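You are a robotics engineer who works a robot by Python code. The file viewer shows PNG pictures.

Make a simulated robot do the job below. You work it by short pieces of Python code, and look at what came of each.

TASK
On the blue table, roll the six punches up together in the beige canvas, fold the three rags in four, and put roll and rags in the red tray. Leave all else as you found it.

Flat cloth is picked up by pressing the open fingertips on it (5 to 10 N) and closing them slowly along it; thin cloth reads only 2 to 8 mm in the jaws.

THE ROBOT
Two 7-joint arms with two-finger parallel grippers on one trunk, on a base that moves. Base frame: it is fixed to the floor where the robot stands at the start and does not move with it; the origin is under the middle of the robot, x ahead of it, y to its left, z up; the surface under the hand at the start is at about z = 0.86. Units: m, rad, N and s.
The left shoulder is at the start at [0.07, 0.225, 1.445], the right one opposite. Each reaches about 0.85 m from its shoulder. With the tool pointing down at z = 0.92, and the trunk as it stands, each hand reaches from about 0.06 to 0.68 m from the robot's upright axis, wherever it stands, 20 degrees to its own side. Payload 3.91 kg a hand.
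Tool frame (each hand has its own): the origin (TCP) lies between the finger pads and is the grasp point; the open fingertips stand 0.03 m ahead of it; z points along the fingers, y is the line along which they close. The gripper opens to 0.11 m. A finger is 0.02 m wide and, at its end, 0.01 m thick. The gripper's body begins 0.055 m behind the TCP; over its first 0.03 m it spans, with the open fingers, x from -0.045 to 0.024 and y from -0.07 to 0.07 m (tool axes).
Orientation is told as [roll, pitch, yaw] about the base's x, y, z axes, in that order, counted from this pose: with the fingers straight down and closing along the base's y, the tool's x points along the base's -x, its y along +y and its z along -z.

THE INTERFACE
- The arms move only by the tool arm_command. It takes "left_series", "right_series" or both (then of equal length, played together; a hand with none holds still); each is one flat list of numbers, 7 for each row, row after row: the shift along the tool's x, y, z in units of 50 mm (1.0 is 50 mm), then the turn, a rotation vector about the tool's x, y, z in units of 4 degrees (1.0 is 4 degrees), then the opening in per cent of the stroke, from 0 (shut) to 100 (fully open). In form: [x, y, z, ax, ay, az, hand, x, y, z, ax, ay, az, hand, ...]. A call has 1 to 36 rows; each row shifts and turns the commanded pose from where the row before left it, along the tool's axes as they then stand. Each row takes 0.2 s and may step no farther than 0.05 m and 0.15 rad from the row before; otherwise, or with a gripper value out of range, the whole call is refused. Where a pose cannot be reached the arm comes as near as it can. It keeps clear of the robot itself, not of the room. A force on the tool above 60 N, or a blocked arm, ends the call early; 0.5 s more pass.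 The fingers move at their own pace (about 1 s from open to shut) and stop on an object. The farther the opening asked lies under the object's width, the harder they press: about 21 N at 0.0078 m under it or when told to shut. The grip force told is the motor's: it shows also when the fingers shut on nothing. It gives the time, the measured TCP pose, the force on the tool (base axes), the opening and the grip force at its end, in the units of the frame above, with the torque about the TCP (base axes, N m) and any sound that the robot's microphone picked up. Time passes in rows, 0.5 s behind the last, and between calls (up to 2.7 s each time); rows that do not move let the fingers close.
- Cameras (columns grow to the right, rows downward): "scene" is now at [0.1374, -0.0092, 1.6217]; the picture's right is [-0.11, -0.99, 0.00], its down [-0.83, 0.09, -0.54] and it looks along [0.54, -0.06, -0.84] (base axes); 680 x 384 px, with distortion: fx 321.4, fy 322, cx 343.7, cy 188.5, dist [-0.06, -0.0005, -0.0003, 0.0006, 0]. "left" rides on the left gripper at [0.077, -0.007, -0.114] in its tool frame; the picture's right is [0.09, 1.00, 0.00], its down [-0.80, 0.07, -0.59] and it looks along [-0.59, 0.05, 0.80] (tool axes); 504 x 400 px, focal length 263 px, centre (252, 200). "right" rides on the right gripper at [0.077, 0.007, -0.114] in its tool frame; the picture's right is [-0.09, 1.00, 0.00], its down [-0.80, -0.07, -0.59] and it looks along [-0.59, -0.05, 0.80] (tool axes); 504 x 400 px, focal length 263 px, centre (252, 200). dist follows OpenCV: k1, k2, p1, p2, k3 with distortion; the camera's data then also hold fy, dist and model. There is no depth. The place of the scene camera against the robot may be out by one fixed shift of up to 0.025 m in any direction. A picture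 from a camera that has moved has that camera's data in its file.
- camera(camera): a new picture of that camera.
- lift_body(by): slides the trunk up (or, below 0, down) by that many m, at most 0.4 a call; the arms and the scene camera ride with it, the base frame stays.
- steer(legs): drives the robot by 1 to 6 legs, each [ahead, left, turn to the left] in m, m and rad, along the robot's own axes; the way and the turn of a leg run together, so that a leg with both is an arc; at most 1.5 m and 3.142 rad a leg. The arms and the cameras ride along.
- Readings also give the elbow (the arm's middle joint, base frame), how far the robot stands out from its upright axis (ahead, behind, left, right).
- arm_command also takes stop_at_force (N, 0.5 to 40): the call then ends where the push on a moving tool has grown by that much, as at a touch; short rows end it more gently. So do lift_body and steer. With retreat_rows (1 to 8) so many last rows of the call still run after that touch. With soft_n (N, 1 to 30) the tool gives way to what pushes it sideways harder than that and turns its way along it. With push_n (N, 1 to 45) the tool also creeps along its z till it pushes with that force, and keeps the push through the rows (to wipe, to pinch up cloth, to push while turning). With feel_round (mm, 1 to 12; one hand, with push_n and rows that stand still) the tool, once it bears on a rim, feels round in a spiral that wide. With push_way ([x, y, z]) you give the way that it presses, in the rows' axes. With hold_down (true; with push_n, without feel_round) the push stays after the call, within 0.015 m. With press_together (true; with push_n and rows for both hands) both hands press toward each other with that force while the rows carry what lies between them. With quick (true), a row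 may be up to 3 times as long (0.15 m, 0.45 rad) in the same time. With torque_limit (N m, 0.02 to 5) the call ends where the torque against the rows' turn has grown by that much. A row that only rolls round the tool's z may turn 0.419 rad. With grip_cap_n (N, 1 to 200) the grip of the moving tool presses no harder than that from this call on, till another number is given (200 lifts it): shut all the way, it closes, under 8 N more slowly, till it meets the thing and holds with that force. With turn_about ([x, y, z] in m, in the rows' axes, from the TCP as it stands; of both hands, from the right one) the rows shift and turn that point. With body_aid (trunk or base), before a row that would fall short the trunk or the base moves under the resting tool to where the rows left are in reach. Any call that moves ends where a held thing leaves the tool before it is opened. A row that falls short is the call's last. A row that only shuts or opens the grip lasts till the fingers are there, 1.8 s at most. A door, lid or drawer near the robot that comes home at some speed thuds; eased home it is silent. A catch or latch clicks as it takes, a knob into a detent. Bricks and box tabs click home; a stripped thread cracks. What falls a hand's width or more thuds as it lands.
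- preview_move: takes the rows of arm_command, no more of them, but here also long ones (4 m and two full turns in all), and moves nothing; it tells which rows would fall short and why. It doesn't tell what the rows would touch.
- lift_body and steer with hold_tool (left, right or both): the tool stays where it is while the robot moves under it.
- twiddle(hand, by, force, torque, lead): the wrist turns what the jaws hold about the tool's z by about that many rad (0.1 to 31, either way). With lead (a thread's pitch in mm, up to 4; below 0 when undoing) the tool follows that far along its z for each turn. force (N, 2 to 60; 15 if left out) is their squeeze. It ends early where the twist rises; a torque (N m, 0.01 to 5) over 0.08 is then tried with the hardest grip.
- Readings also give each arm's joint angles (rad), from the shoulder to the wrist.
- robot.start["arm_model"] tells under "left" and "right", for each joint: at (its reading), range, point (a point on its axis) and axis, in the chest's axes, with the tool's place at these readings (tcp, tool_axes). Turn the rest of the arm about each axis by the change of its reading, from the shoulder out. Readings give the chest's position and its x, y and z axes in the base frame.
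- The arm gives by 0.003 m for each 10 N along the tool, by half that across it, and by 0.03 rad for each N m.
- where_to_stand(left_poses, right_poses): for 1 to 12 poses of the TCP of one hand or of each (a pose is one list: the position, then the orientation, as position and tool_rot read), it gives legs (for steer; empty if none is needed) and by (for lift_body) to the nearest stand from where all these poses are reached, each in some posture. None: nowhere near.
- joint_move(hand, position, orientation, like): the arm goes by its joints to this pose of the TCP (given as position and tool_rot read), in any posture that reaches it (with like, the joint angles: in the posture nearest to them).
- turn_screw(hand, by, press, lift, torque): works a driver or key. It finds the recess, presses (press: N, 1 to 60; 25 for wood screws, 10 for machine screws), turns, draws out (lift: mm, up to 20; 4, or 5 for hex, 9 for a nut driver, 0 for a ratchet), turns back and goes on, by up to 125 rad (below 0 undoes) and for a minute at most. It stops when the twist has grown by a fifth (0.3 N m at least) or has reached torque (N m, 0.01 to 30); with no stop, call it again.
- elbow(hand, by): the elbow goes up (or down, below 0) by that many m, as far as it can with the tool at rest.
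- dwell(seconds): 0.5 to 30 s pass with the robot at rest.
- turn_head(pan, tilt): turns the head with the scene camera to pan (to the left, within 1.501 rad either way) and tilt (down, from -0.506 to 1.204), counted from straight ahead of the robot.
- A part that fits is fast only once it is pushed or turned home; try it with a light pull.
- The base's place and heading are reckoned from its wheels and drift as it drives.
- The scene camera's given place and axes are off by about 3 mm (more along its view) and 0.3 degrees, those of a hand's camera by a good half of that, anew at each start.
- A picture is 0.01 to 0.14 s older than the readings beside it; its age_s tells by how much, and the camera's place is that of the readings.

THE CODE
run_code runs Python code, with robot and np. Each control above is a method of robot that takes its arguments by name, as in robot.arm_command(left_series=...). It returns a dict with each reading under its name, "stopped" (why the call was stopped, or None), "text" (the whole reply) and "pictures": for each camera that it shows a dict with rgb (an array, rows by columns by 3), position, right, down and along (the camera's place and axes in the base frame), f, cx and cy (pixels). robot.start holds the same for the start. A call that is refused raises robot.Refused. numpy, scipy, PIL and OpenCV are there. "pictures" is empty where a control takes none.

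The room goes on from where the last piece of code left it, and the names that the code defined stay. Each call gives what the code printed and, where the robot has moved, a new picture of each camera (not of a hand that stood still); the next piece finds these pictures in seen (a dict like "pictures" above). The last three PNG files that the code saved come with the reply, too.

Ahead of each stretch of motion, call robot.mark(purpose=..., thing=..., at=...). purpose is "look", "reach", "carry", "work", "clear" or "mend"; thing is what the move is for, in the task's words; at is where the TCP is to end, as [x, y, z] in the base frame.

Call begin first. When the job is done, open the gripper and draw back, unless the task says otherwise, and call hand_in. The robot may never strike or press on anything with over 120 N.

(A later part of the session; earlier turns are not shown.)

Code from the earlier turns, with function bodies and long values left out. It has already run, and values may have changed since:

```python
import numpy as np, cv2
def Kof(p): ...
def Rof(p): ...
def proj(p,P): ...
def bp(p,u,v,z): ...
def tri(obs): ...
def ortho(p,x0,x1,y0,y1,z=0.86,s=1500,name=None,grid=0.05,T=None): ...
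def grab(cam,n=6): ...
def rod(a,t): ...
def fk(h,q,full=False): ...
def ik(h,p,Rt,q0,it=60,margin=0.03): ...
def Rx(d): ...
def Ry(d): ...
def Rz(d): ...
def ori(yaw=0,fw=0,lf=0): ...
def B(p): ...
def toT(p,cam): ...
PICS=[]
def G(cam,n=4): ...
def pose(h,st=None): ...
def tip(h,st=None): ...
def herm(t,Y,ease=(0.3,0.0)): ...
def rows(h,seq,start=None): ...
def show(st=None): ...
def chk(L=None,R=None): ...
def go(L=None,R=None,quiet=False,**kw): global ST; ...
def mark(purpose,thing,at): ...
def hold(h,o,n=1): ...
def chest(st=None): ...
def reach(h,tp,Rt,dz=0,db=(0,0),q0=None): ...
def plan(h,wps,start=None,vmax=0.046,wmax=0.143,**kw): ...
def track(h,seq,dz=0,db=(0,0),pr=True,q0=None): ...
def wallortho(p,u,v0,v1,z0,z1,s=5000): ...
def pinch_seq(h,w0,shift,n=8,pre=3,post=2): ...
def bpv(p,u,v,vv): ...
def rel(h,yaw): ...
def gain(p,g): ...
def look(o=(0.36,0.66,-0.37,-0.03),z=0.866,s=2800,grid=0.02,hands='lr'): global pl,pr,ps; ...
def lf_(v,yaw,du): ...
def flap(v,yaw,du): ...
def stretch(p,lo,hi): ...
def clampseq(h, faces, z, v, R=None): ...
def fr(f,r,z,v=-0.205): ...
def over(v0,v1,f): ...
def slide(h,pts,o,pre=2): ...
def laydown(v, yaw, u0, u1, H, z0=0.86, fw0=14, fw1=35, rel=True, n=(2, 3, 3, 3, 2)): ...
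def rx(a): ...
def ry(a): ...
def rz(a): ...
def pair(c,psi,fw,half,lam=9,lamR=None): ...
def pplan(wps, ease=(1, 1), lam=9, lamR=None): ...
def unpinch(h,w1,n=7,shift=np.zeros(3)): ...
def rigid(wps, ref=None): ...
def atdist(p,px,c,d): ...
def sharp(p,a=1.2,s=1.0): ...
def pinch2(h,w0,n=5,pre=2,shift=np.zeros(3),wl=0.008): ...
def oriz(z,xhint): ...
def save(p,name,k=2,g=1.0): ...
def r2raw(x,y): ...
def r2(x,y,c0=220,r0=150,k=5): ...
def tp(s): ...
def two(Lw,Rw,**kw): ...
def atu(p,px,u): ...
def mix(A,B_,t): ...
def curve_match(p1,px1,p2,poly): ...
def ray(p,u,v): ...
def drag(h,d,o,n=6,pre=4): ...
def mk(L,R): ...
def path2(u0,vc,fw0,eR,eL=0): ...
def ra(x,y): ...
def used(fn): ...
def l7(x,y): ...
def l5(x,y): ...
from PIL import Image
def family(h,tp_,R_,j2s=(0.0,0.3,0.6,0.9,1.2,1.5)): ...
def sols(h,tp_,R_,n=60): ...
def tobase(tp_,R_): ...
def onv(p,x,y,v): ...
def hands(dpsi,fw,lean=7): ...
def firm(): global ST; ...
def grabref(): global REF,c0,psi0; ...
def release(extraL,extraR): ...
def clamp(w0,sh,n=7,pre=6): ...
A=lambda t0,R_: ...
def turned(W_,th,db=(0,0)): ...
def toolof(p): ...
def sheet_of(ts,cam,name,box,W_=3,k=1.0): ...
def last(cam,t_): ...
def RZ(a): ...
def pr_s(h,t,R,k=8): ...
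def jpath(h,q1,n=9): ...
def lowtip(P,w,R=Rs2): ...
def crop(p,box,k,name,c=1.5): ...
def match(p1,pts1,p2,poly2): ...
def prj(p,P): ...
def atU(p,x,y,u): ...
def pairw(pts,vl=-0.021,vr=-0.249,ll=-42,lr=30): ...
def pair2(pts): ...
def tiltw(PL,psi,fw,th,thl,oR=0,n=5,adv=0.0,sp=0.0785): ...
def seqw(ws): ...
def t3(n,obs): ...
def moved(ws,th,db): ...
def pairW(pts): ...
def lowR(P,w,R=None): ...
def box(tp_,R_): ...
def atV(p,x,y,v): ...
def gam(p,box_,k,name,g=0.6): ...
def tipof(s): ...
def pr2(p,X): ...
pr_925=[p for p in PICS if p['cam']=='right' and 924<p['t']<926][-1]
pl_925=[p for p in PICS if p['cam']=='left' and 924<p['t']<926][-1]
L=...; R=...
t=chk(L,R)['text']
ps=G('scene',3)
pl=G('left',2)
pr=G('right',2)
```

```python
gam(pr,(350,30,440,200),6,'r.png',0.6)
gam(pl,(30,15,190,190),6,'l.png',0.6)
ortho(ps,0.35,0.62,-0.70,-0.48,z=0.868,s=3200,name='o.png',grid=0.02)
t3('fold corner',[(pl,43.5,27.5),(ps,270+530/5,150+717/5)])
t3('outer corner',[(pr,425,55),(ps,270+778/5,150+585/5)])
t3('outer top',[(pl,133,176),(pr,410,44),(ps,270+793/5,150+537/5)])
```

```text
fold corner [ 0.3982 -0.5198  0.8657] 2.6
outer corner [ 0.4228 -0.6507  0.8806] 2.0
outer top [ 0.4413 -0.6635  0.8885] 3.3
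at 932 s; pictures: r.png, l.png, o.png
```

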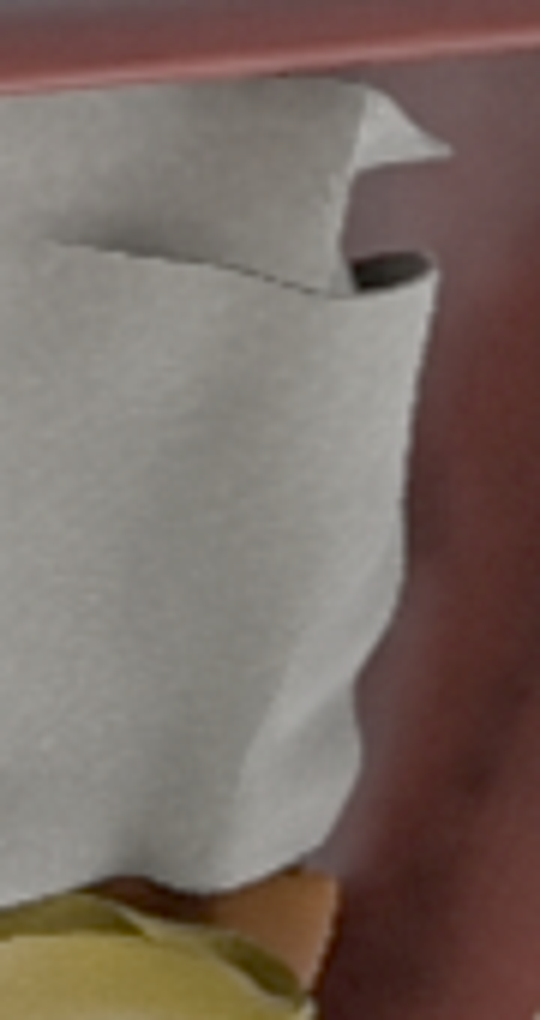

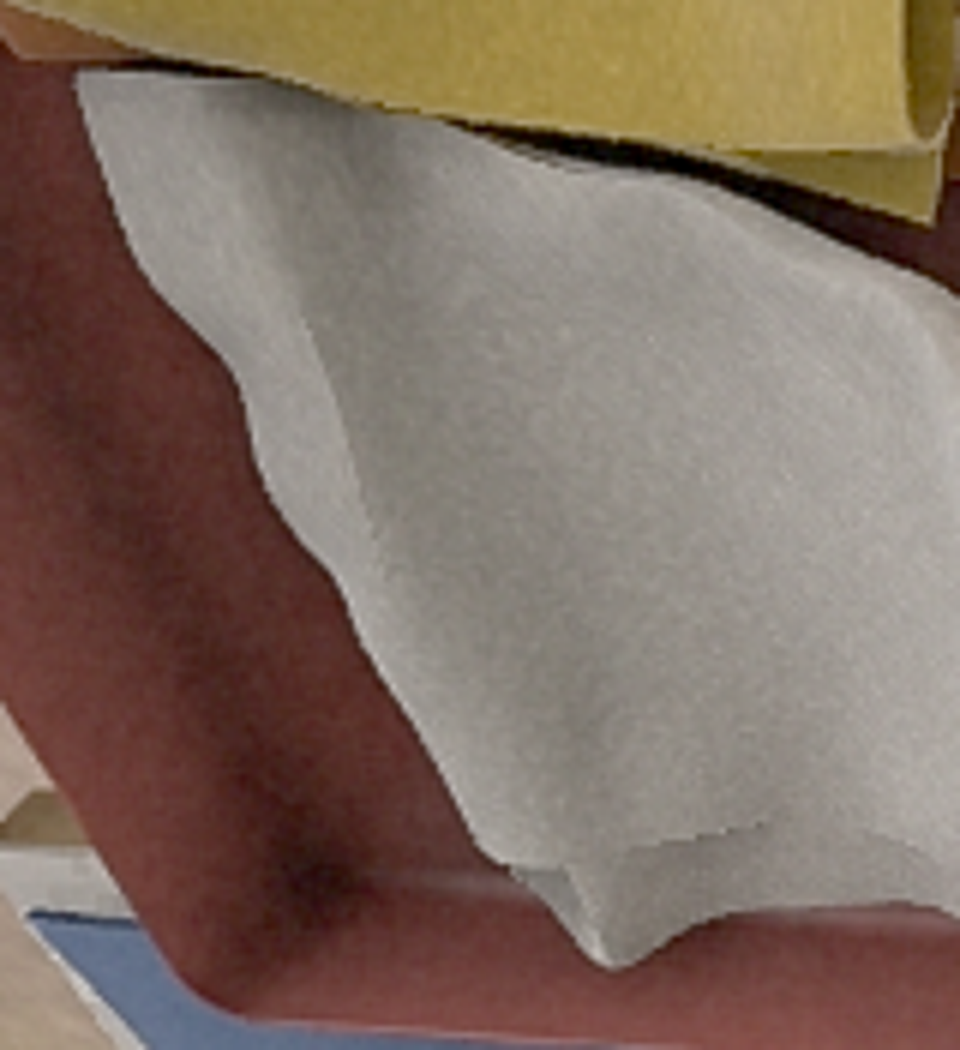

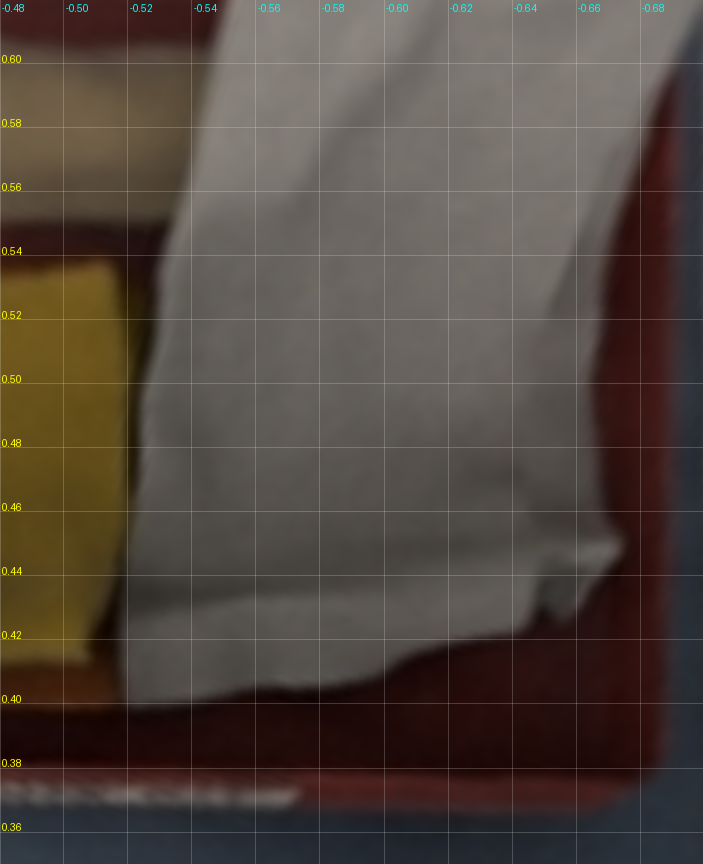

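```python
mark('mend','white rag',(0.60,-0.588,1.02))
L,R=pair2([(0.599,-0.588,0.992,7,0,-12,6,0.092,0,4)])
t=chk(L,R)['text']; print(len(L),len(R),t[:200])
if 'short' not in t:
    go(L,R,quiet=True)
show()
ps=G('scene',3); pl=G('left',2); pr=G('right',2)
crop(ps,(270,150,470,340),5,'c.png',1.0)
gam(pl,(0,0,280,210),4,'l.png',0.7)
gam(pr,(220,10,480,230),4,'r.png',0.7)
```

```text
left 4 rows; max step 0.005 m 0.037 rad
right 4 rows; max step 0.009 m 0.038 rad
every row is in reach
4 4 every row is in reach
left tip [ 0.5927 -0.5427  0.992 ] z [ 0.026 -0.206 -0.978] x [-0.114  0.972 -0.207] open 0.004 gf 20.7 F [-0.4 -1.1 -1.2] q [ 1.39  0.09 -1.86  1.12 -1.   -0.01  1.44]
right tip [ 0.6053 -0.6337  0.9923] z [-0.017  0.102 -0.995] x [ 0.117 -0.988 -0.103] open 0.0029 gf 20.9 F [0.  0.9 0.1] q [ 1.4   0.32 -1.84  0.97 -1.18  0.14  0.3 ]
t 933.4 stopped None chest [ 0.091 -0.353  1.443] {"left joints allow a turn about the tool's z of": [4.887, -2.618], "right joints allow a turn about the tool's z of": [2.967, -3.665], 'stops so far': 2}
at 933 s; pictures: scene, right, left, c.png, l.png, r.png
```

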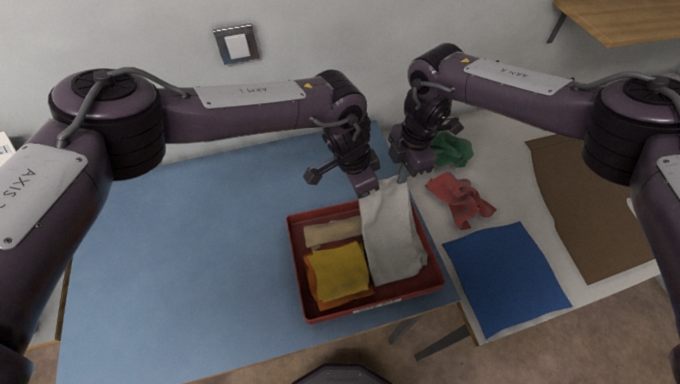

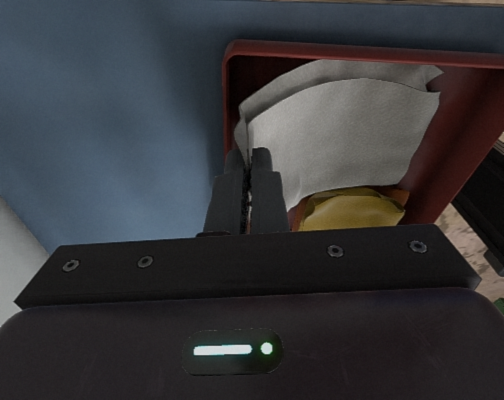

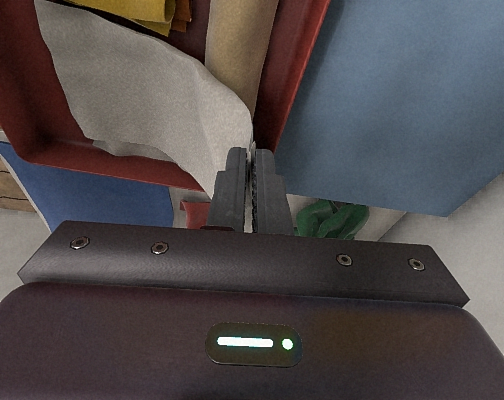

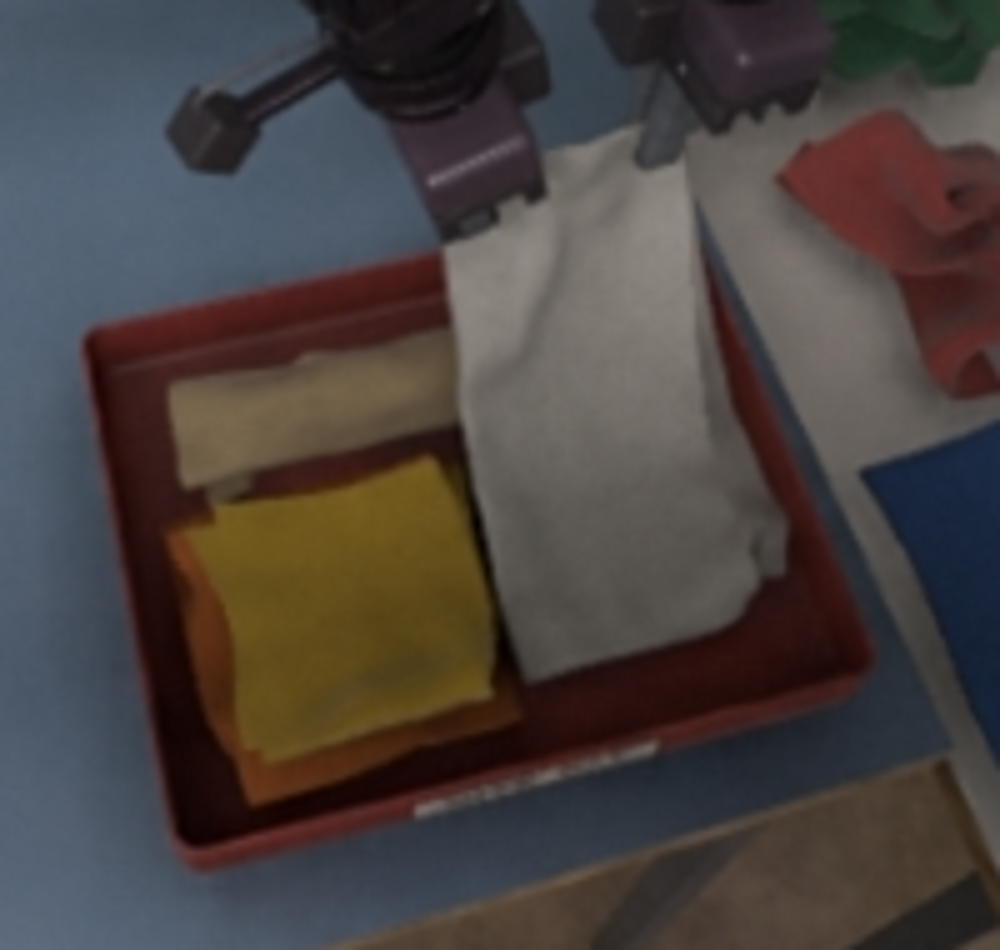

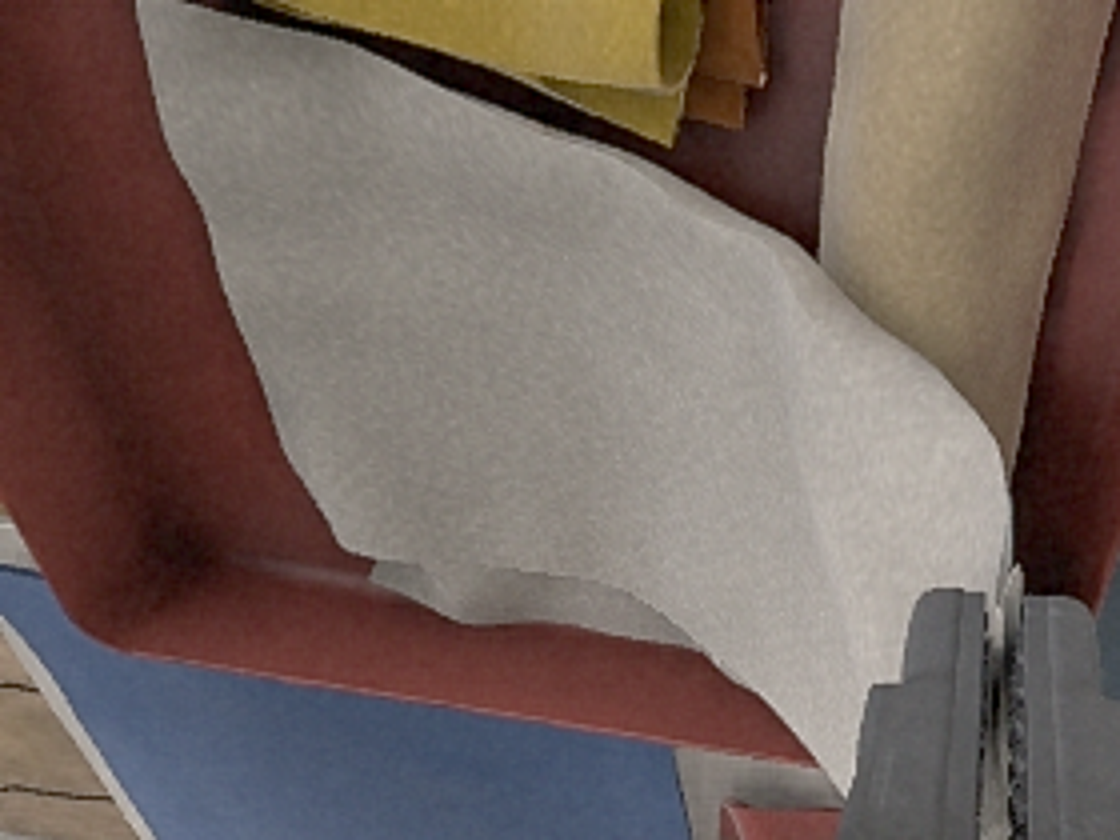

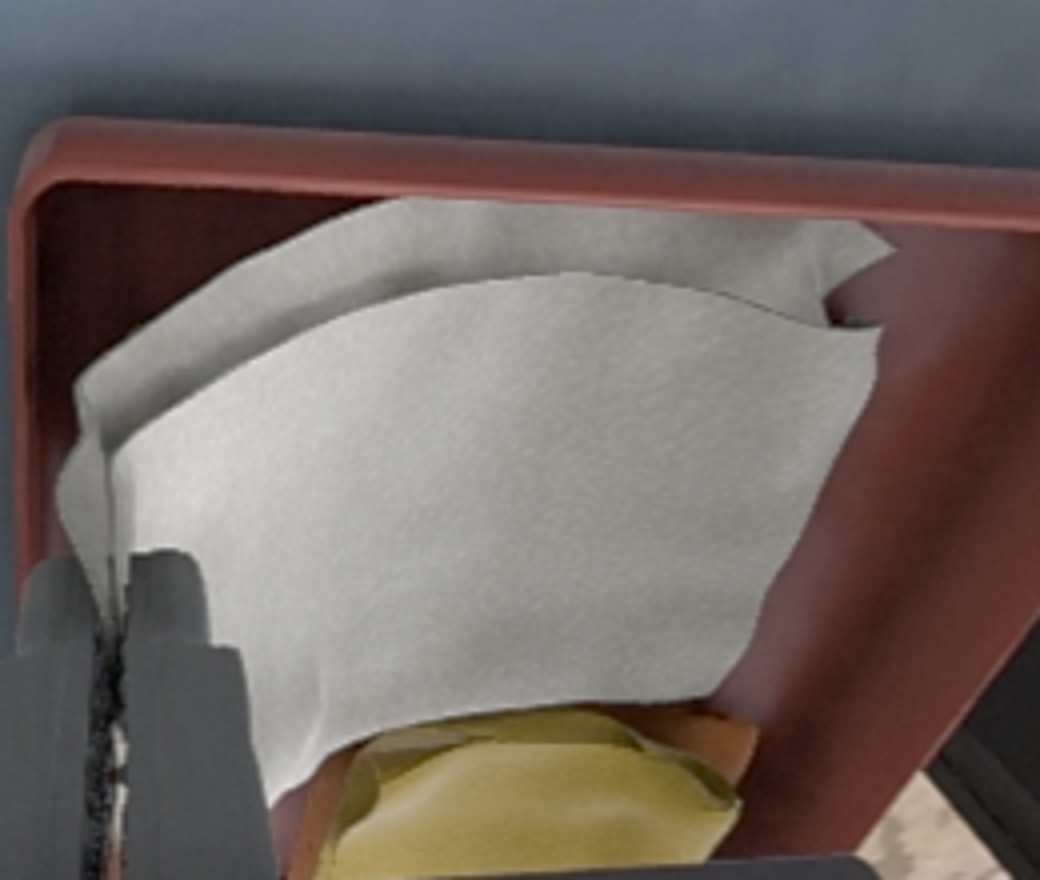

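```python
ortho(pr,0.35,0.62,-0.70,-0.48,z=0.868,s=3200,name='o2.png',grid=0.02)
ortho(pl,0.35,0.62,-0.70,-0.48,z=0.868,s=3200,name='o.png',grid=0.02)
gam(pr,(395,50,465,130),12,'r.png',0.55)
t3('fold corner',[(pr,220+712/4,10+697/4),(ps,270+530/5,150+682/5)])
t3('outer corner',[(pr,220+897/4,10+250/4),(pl,370/4,577/4)])
t3('inner corner',[(pr,220+882/4,10+328/4),(pl,345/4,550/4)])
```

```text
fold corner [ 0.4143 -0.5237  0.8722] 2.2
outer corner [ 0.4288 -0.6544  0.8748] 0.3
inner corner [ 0.4288 -0.6397  0.8824] 0.2
at 933 s; pictures: o2.png, o.png, r.png
```

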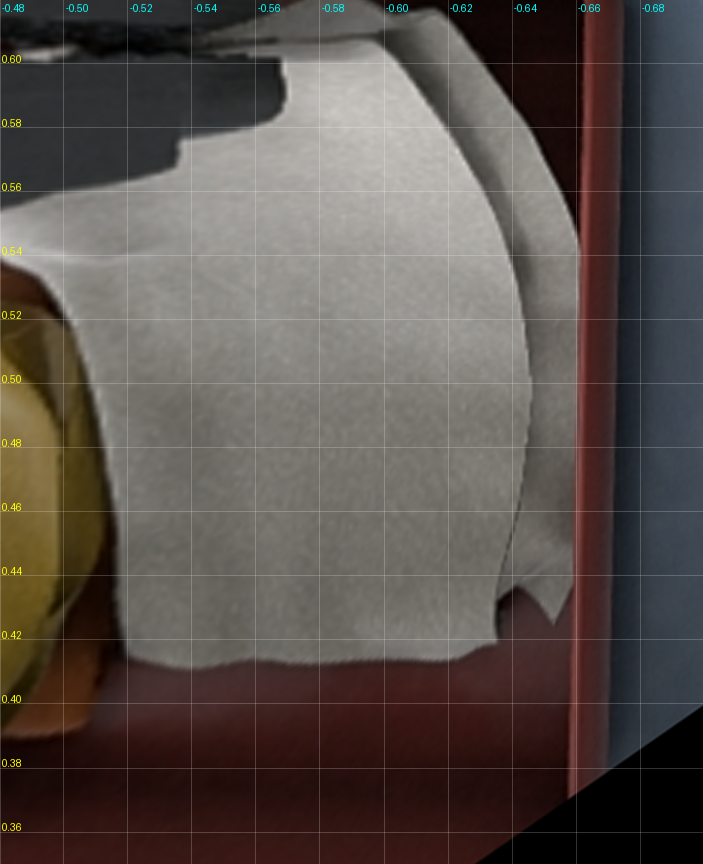

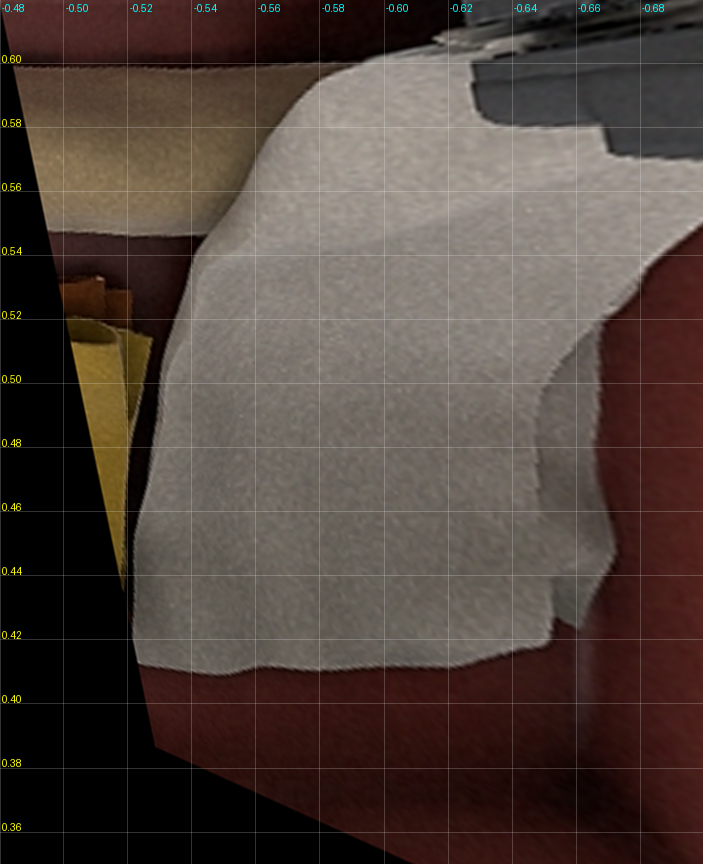

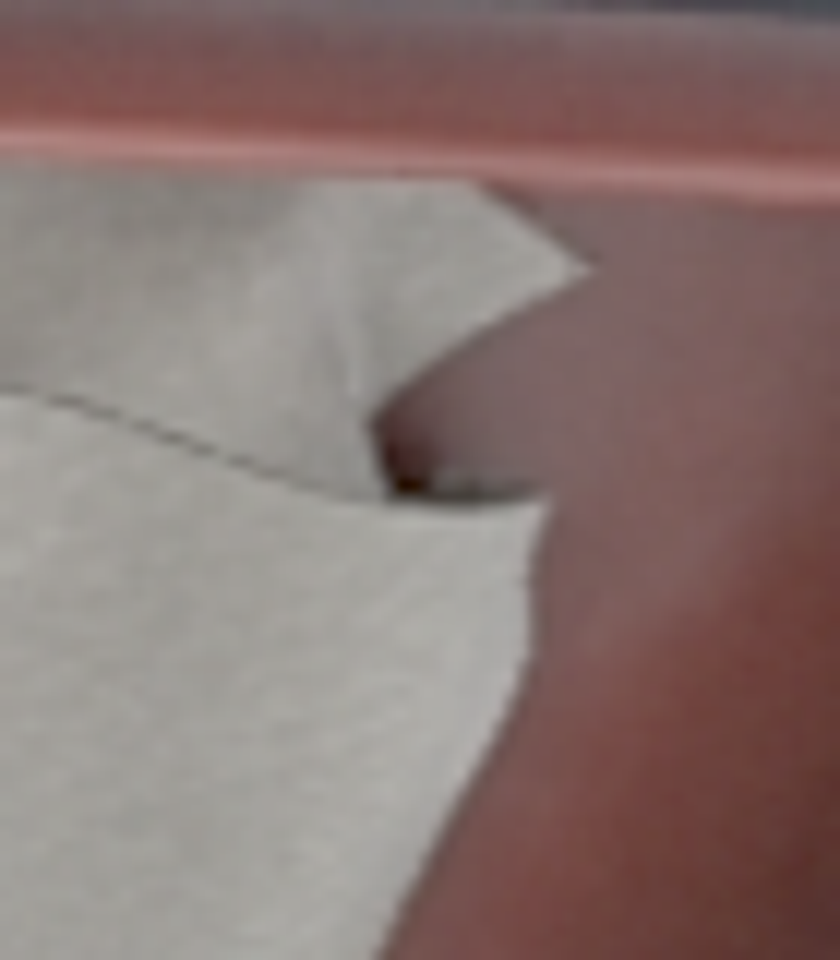

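```python
mark('work','white rag',(0.438,-0.589,0.91))
L,R=pair2([(0.560,-0.588,0.988,5,5,-12,6,0.092,0,3),(0.522,-0.588,0.968,4,12,-12,6,0.092,0,3),(0.487,-0.588,0.937,4,18,-12,6,0.092,0,3),(0.461,-0.588,0.908,5,23,-12,6,0.092,0,3),(0.450,-0.588,0.885,5,25,-12,6,0.092,0,3)])
t=chk(L,R)['text']; print(len(L),len(R),t[:200])
if 'short' not in t:
    go(L,R,quiet=True)
show()
pl=G('left',3); pr=G('right',3)
gam(pl,(140,60,380,250),4,'l.png',0.65)
gam(pr,(110,70,370,250),4,'r.png',0.65)
ortho(pl,0.35,0.62,-0.70,-0.48,z=0.872,s=3200,name='o.png',grid=0.02)
```

```text
left 15 rows; max step 0.017 m 0.042 rad
right 15 rows; max step 0.017 m 0.044 rad
every row is in reach
15 15 every row is in reach
left tip [ 0.4452 -0.5423  0.8851] z [ 0.433 -0.15  -0.889] x [-0.089  0.974 -0.207] open 0.004 gf 21.2 F [ 0.4 -1.9 -1.7] q [ 1.12 -0.13 -2.12  1.34 -0.91 -0.8   1.86]
right tip [ 0.4528 -0.6341  0.8846] z [ 0.415  0.139 -0.899] x [ 0.094 -0.99  -0.11 ] open 0.0029 gf 21.1 F [0.8 0.9 1.2] q [ 1.04  0.93 -1.99  1.76 -0.27 -0.45  0.15]
t 937.0 stopped None chest [ 0.088 -0.354  1.442] {"left joints allow a turn about the tool's z of": [1.047, -3.84], "right joints allow a turn about the tool's z of": [4.712, -3.491], 'stops so far': 2}
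at 937 s; pictures: scene, right, left, l.png, r.png, o.png
```

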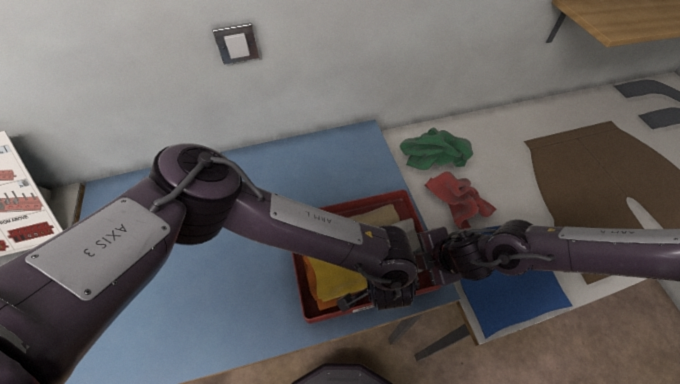

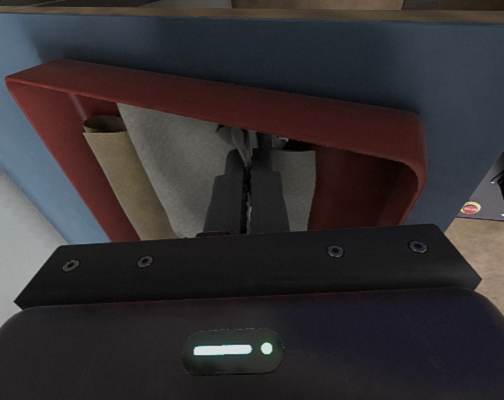

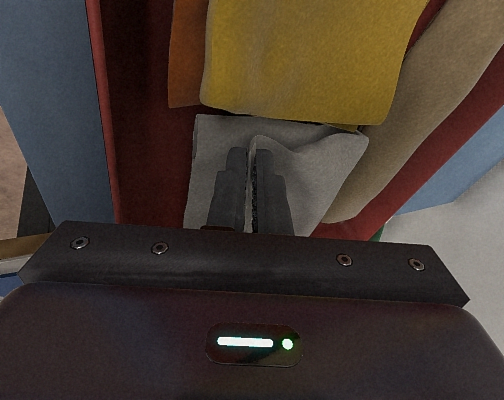

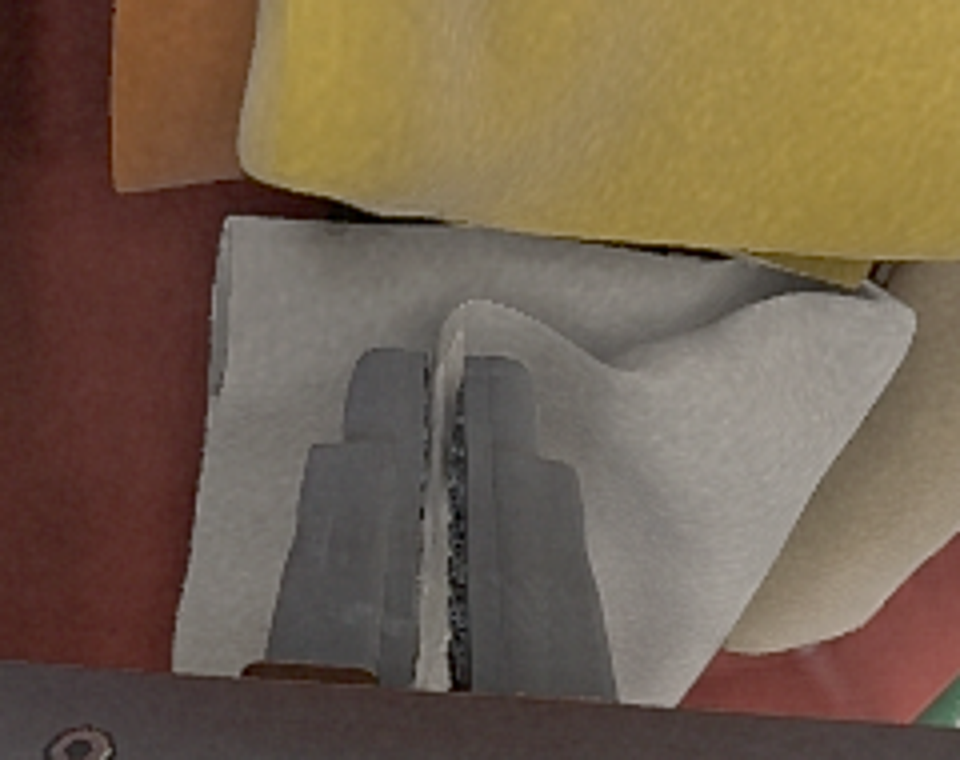

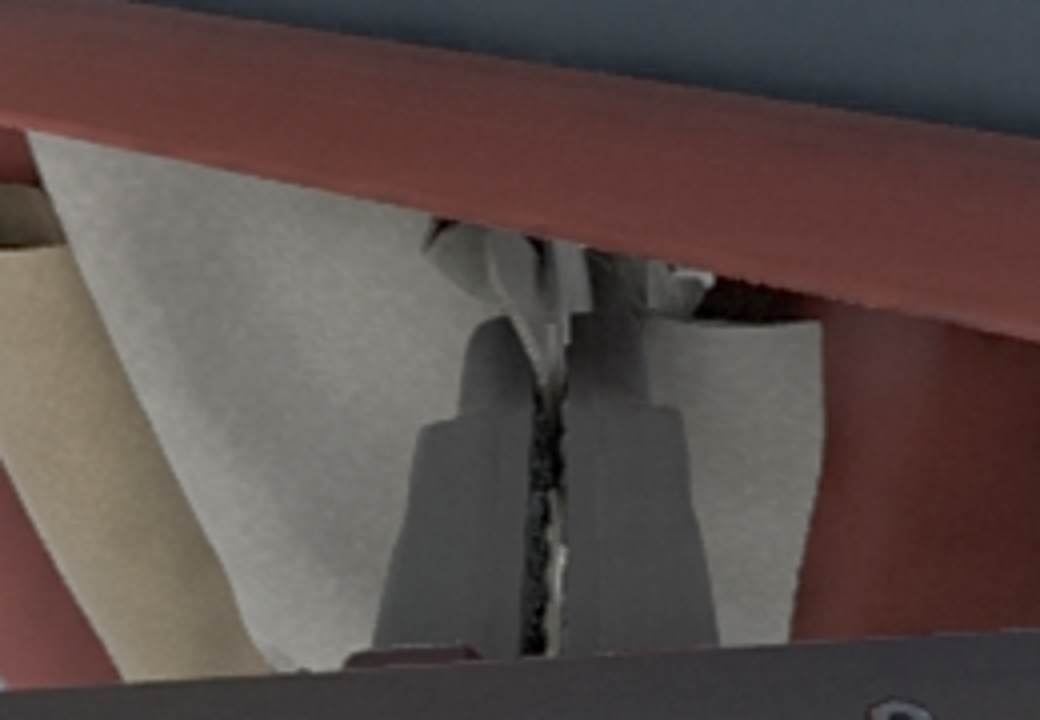

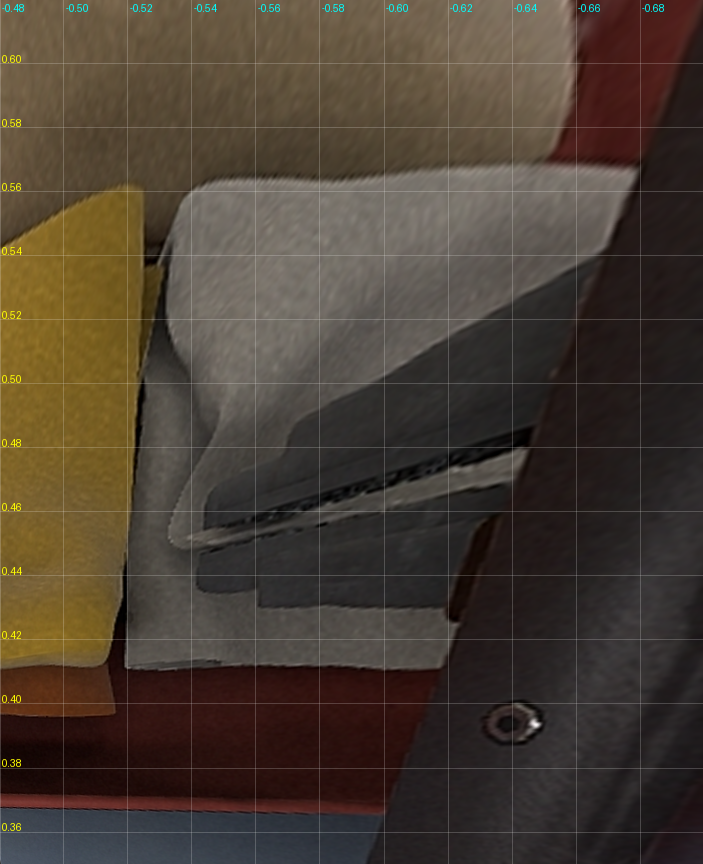

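```python
mark('clear','white rag',(0.40,-0.589,1.03))
pts=[(0.449,-0.588,0.882,5,27,-12,6,0.092,0.016,1),(0.449,-0.588,0.882,5,27,-12,6,0.092,0.016,3),(0.432,-0.588,0.893,5,27,-12,6,0.092,0.016,2),(0.418,-0.588,0.915,5,25,-12,6,0.092,0.016,2),(0.420,-0.588,0.96,4,18,-12,6,0.10,0.016,2),(0.44,-0.585,1.01,2,10,-12,6,0.12,0.016,3)]
L,R=pair2(pts)
print(np.round(rows('left',L)[:,6],1))
t=chk(L,R)['text']; print(len(L),len(R),t[:200])
for h,s in (('left',L),('right',R)):
    q=np.array(track(h,s,pr=False)); print(h,q.min(0).round(2),q.max(0).round(2))
```

```text
[14.5 14.5 14.5 14.5 14.5 14.5 14.5 14.5 14.5 14.5 14.5 14.5 14.5]
left 13 rows; max step 0.025 m 0.071 rad
right 13 rows; max step 0.025 m 0.067 rad
every row is in reach
13 13 every row is in reach
left [ 1.1  -0.15 -2.14  1.31 -1.17 -0.89  1.83  0.  ] [ 1.31  0.15 -1.8   1.72 -0.91 -0.52  1.97  0.2 ]
right [ 1.03  0.92 -2.01  1.75 -1.01 -0.51  0.1   0.  ] [ 1.35  1.05 -1.81  1.99 -0.19 -0.28  0.59  0.25]
at 937 s; pictures: scene
```

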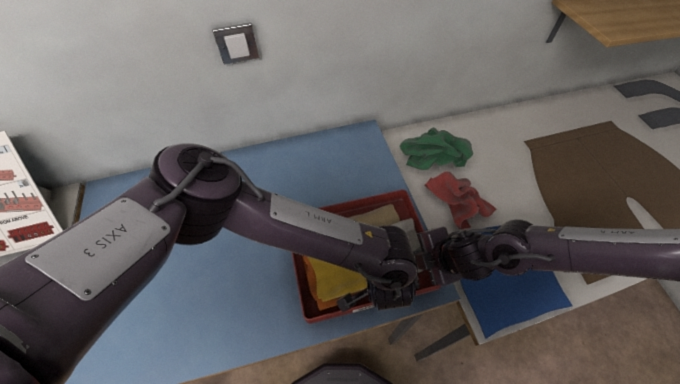

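```python
go(L,R,quiet=True)
show()
ps=G('scene',3); pl=G('left',3); pr=G('right',3)
Image.fromarray(np.clip(pl['rgb'],0,255).astype(np.uint8)).resize((1008,800),Image.LANCZOS).save('l.png')
Image.fromarray(np.clip(pr['rgb'],0,255).astype(np.uint8)).resize((1008,800),Image.LANCZOS).save('r.png')
crop(ps,(270,150,470,340),5,'c.png',1.0)
```

```text
left tip [ 0.4391 -0.5241  1.01  ] z [ 0.18  -0.202 -0.963] x [-0.034  0.977 -0.211] open 0.016 gf 0.1 F [-2.4 -0.5 -2.3] q [ 1.29  0.16 -1.78  1.74 -1.19 -0.55  1.83]
right tip [ 0.443  -0.6441  1.01  ] z [ 0.172  0.106 -0.979] x [ 0.029 -0.994 -0.103] open 0.0159 gf 0.2 F [ 0.2 -0.9  0. ] q [ 1.37  0.98 -1.83  1.97 -1.   -0.29  0.6 ]
t 940.0 stopped None chest [ 0.09  -0.353  1.442] {"left joints allow a turn about the tool's z of": [4.014, -1.396], "right joints allow a turn about the tool's z of": [2.443, -3.84], 'stops so far': 2}
at 940 s; pictures: scene, right, left, l.png, r.png, c.png
```

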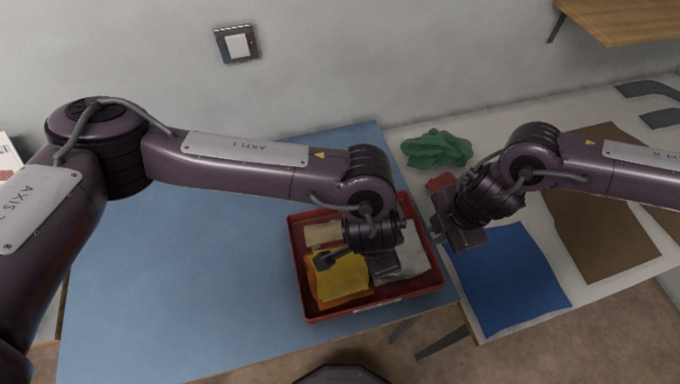

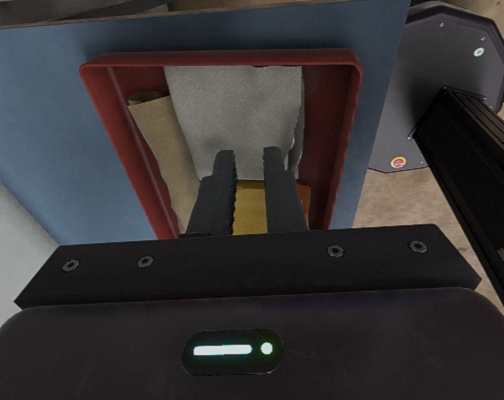

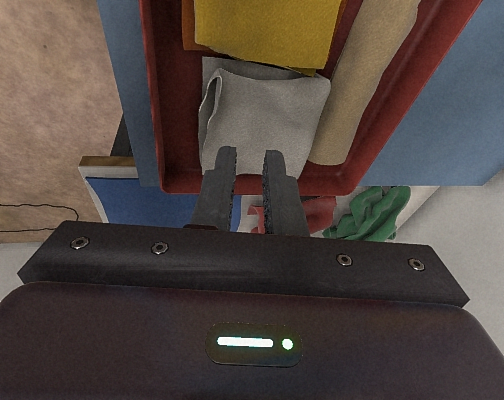

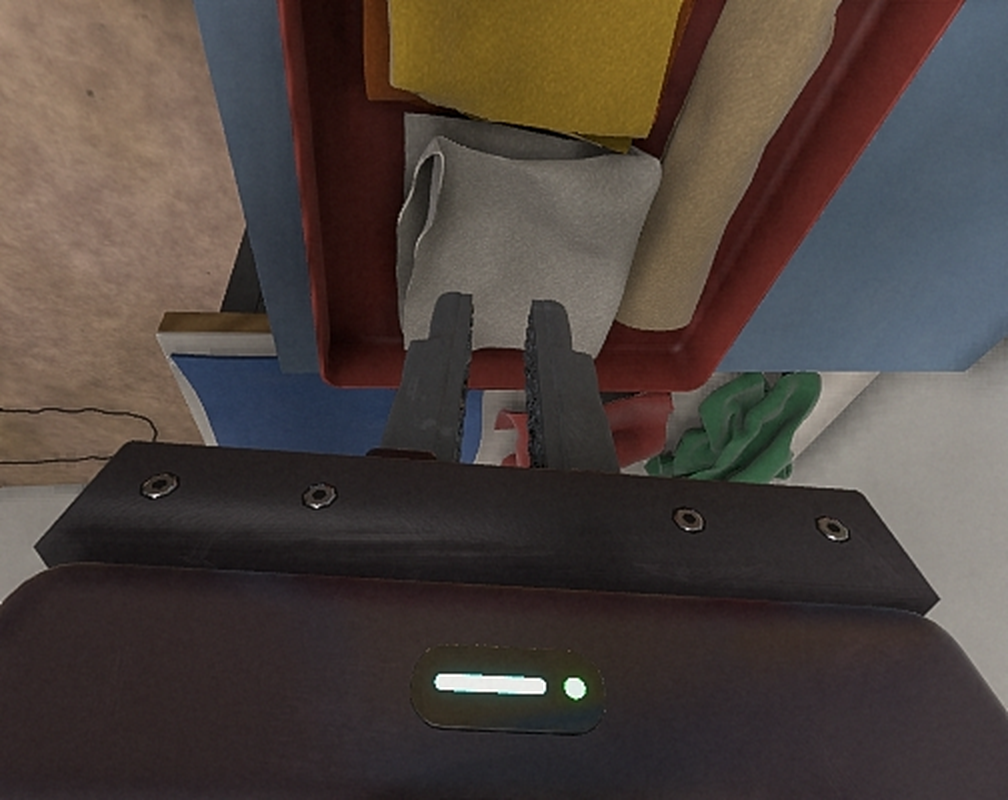

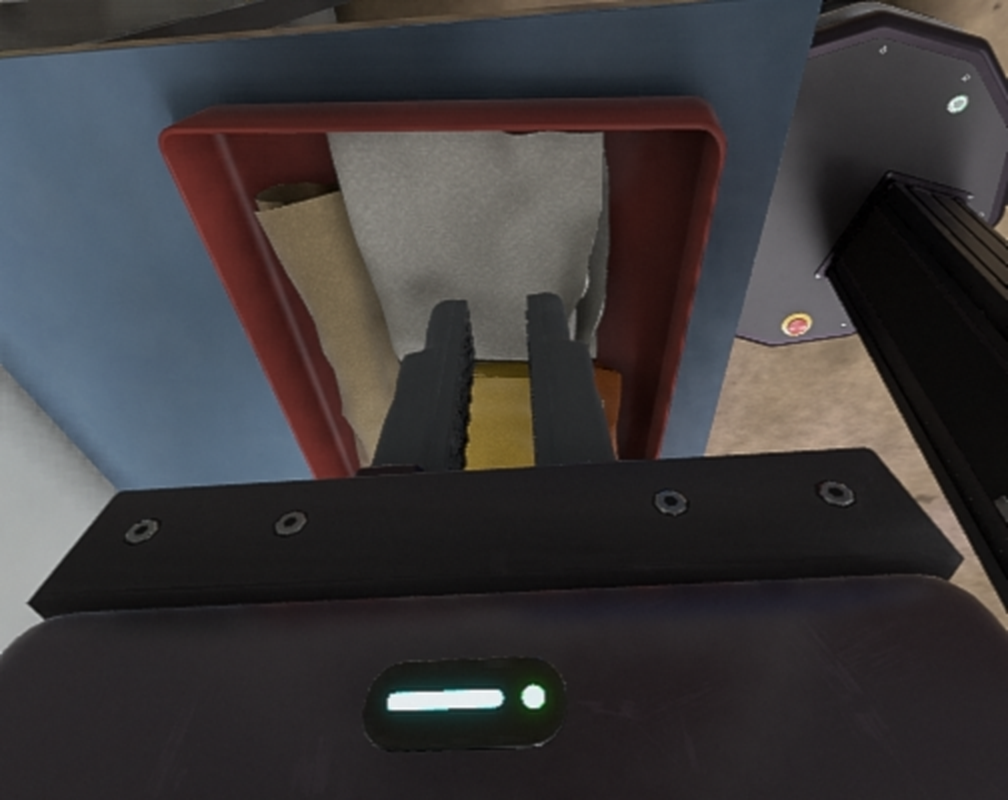

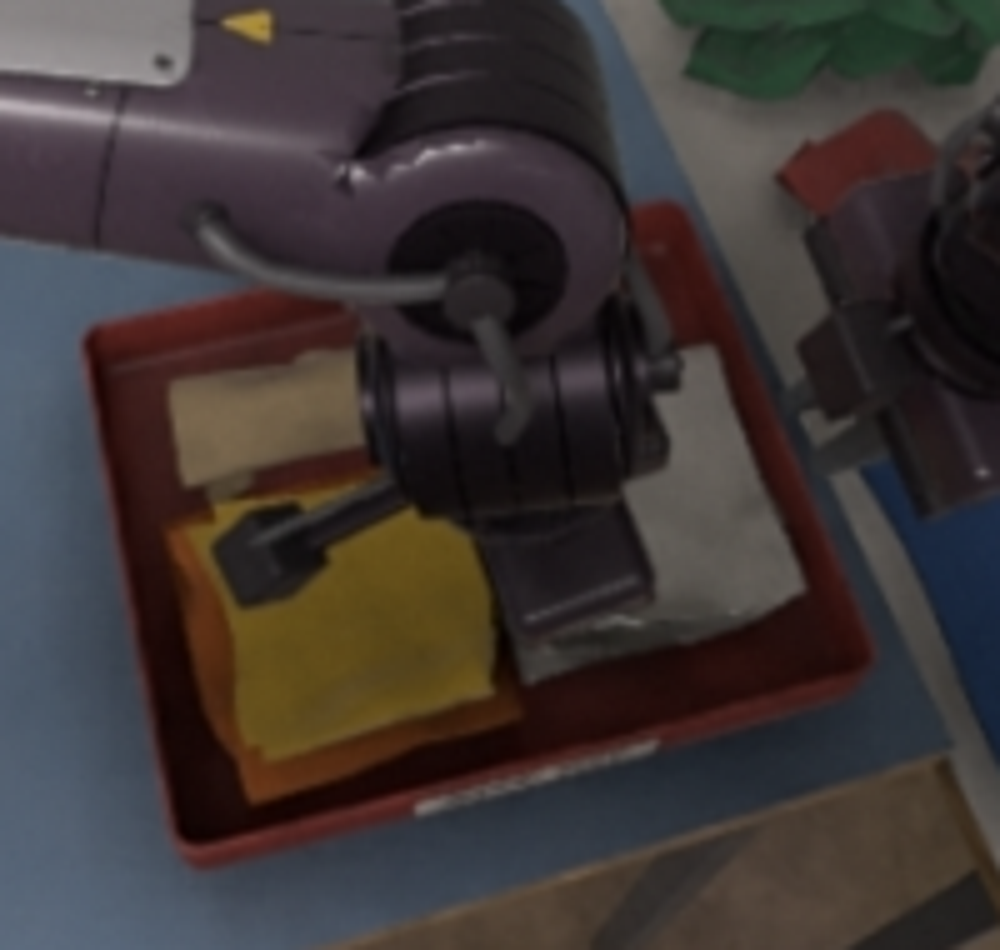

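```python
gam(pl,(185,45,345,195),6,'l.png',0.65)
ortho(pl,0.35,0.62,-0.70,-0.48,z=0.875,s=3200,name='o.png',grid=0.02)
ortho(pr,0.35,0.62,-0.70,-0.48,z=0.875,s=3200,name='o2.png',grid=0.02)
t3('far right',[(pl,297,179),(ps,270+716/5,150+347/5)])
t3('near right',[(pl,203,175),(ps,270+805/5,150+588/5)])
t3('far left',[(pl,329,80),(pr,201,180)])
```

```text
far right [ 0.5528 -0.6758  0.8703] 0.4
near right [ 0.417  -0.6657  0.8749] 0.3
far left [ 0.5406 -0.5241  0.8841] 2.3
at 940 s; pictures: l.png, o.png, o2.png
```

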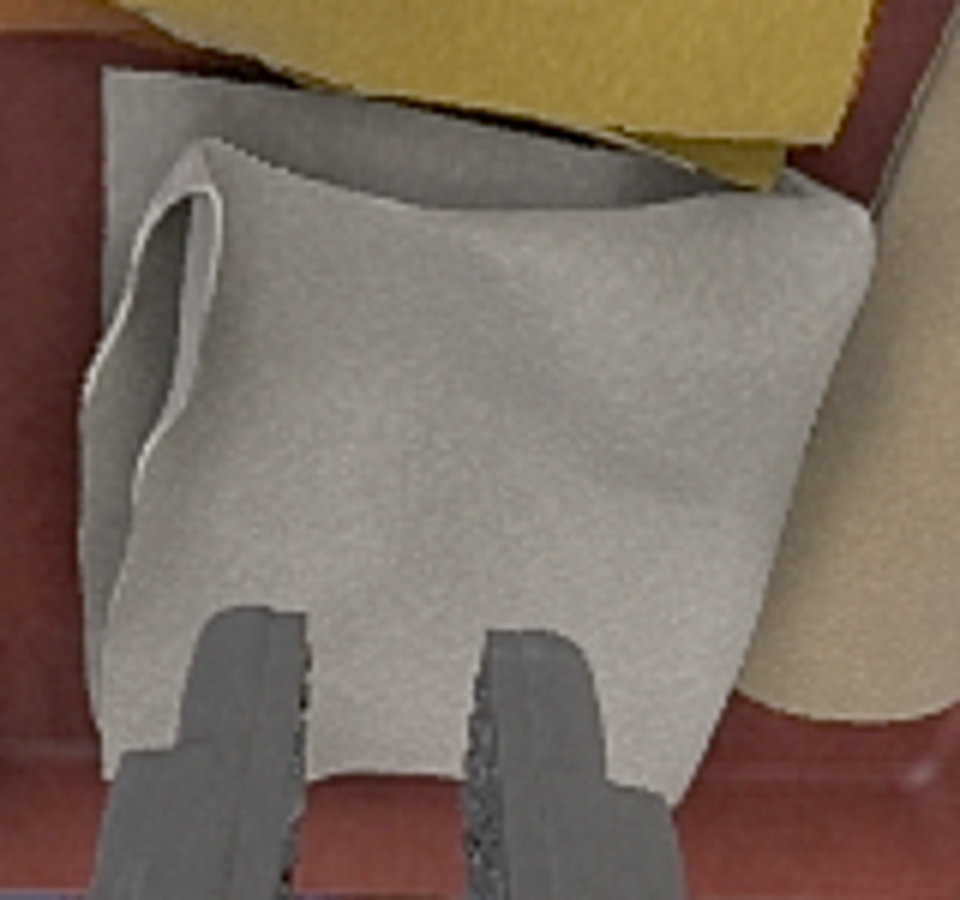

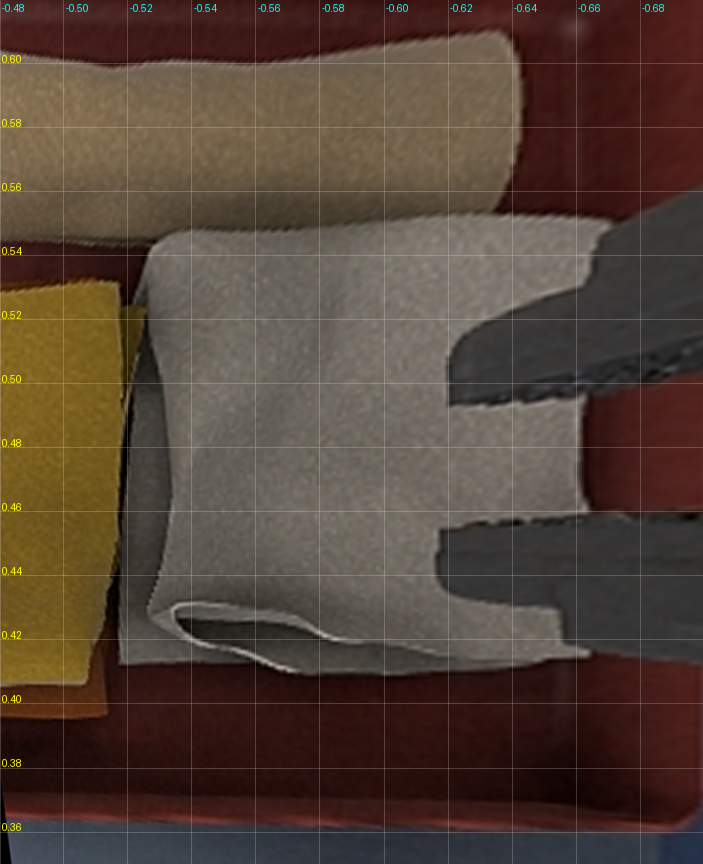

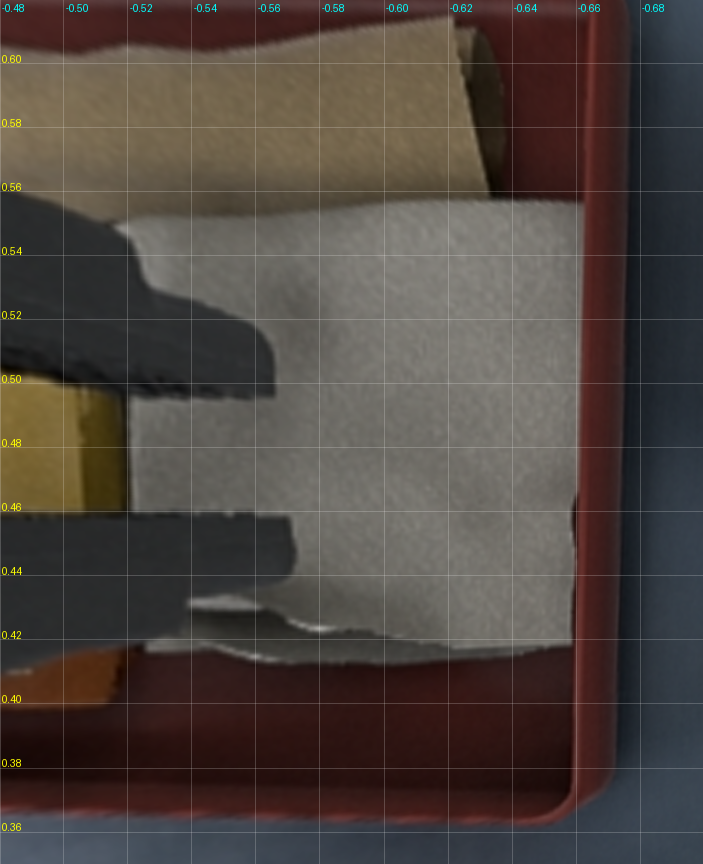

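```python
mark('clear','white rag',(0.40,-0.28,1.15))
Lw=[((0.42,-0.43,1.075),RZ(8)@ori(-90,8,-12),0.06,3),((0.40,-0.28,1.12),RZ(20)@ori(-90,8,-10),0.11,4)]
Rw=[((0.43,-0.665,1.07),ori(90,8,6),0.06,3),((0.41,-0.70,1.12),RZ(-12)@ori(90,8,6),0.11,4)]
L=plan('left',Lw);R=plan('right',Rw)
t=chk(L,R)['text']; print(len(L),len(R),t[:300])
for h,s in (('left',L),('right',R)):
    q=np.array(track(h,s,pr=False)); print(h,q.min(0).round(2),q.max(0).round(2))
```

```text
left 8 rows; max step 0.043 m 0.047 rad
right 8 rows; max step 0.024 m 0.063 rad
left hand would fall short: row 7, 8 (row 7: joint 4, 5 at its end (1 is at the shoulder); short by 0.02 m and 0.035 rad; the last pose is in reach with the trunk moved by -0.3 m; with body_aid the robot looks for a place from which the rows are in reach)
8 7 left hand would fall short: row 7, 8 (row 7: joint 4, 5 at its end (1 is at the shoulder); short by 0.02 m and 0.035 rad; the last pose is in reach with the trunk moved by -0.3 m; with body_aid the robot looks for a place from which the rows are in reach)
left [ 1.31  0.23 -1.75  1.85 -1.44 -0.54  1.91  0.01] [ 1.53  0.87 -1.68  2.48 -1.25 -0.34  2.28 30.48]
right [ 1.4   1.01 -1.82  1.99 -1.3  -0.26  0.62  0.  ] [ 1.59  1.23 -1.71  2.16 -1.05 -0.1   0.86  0.16]
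at 940 s; pictures: scene
```

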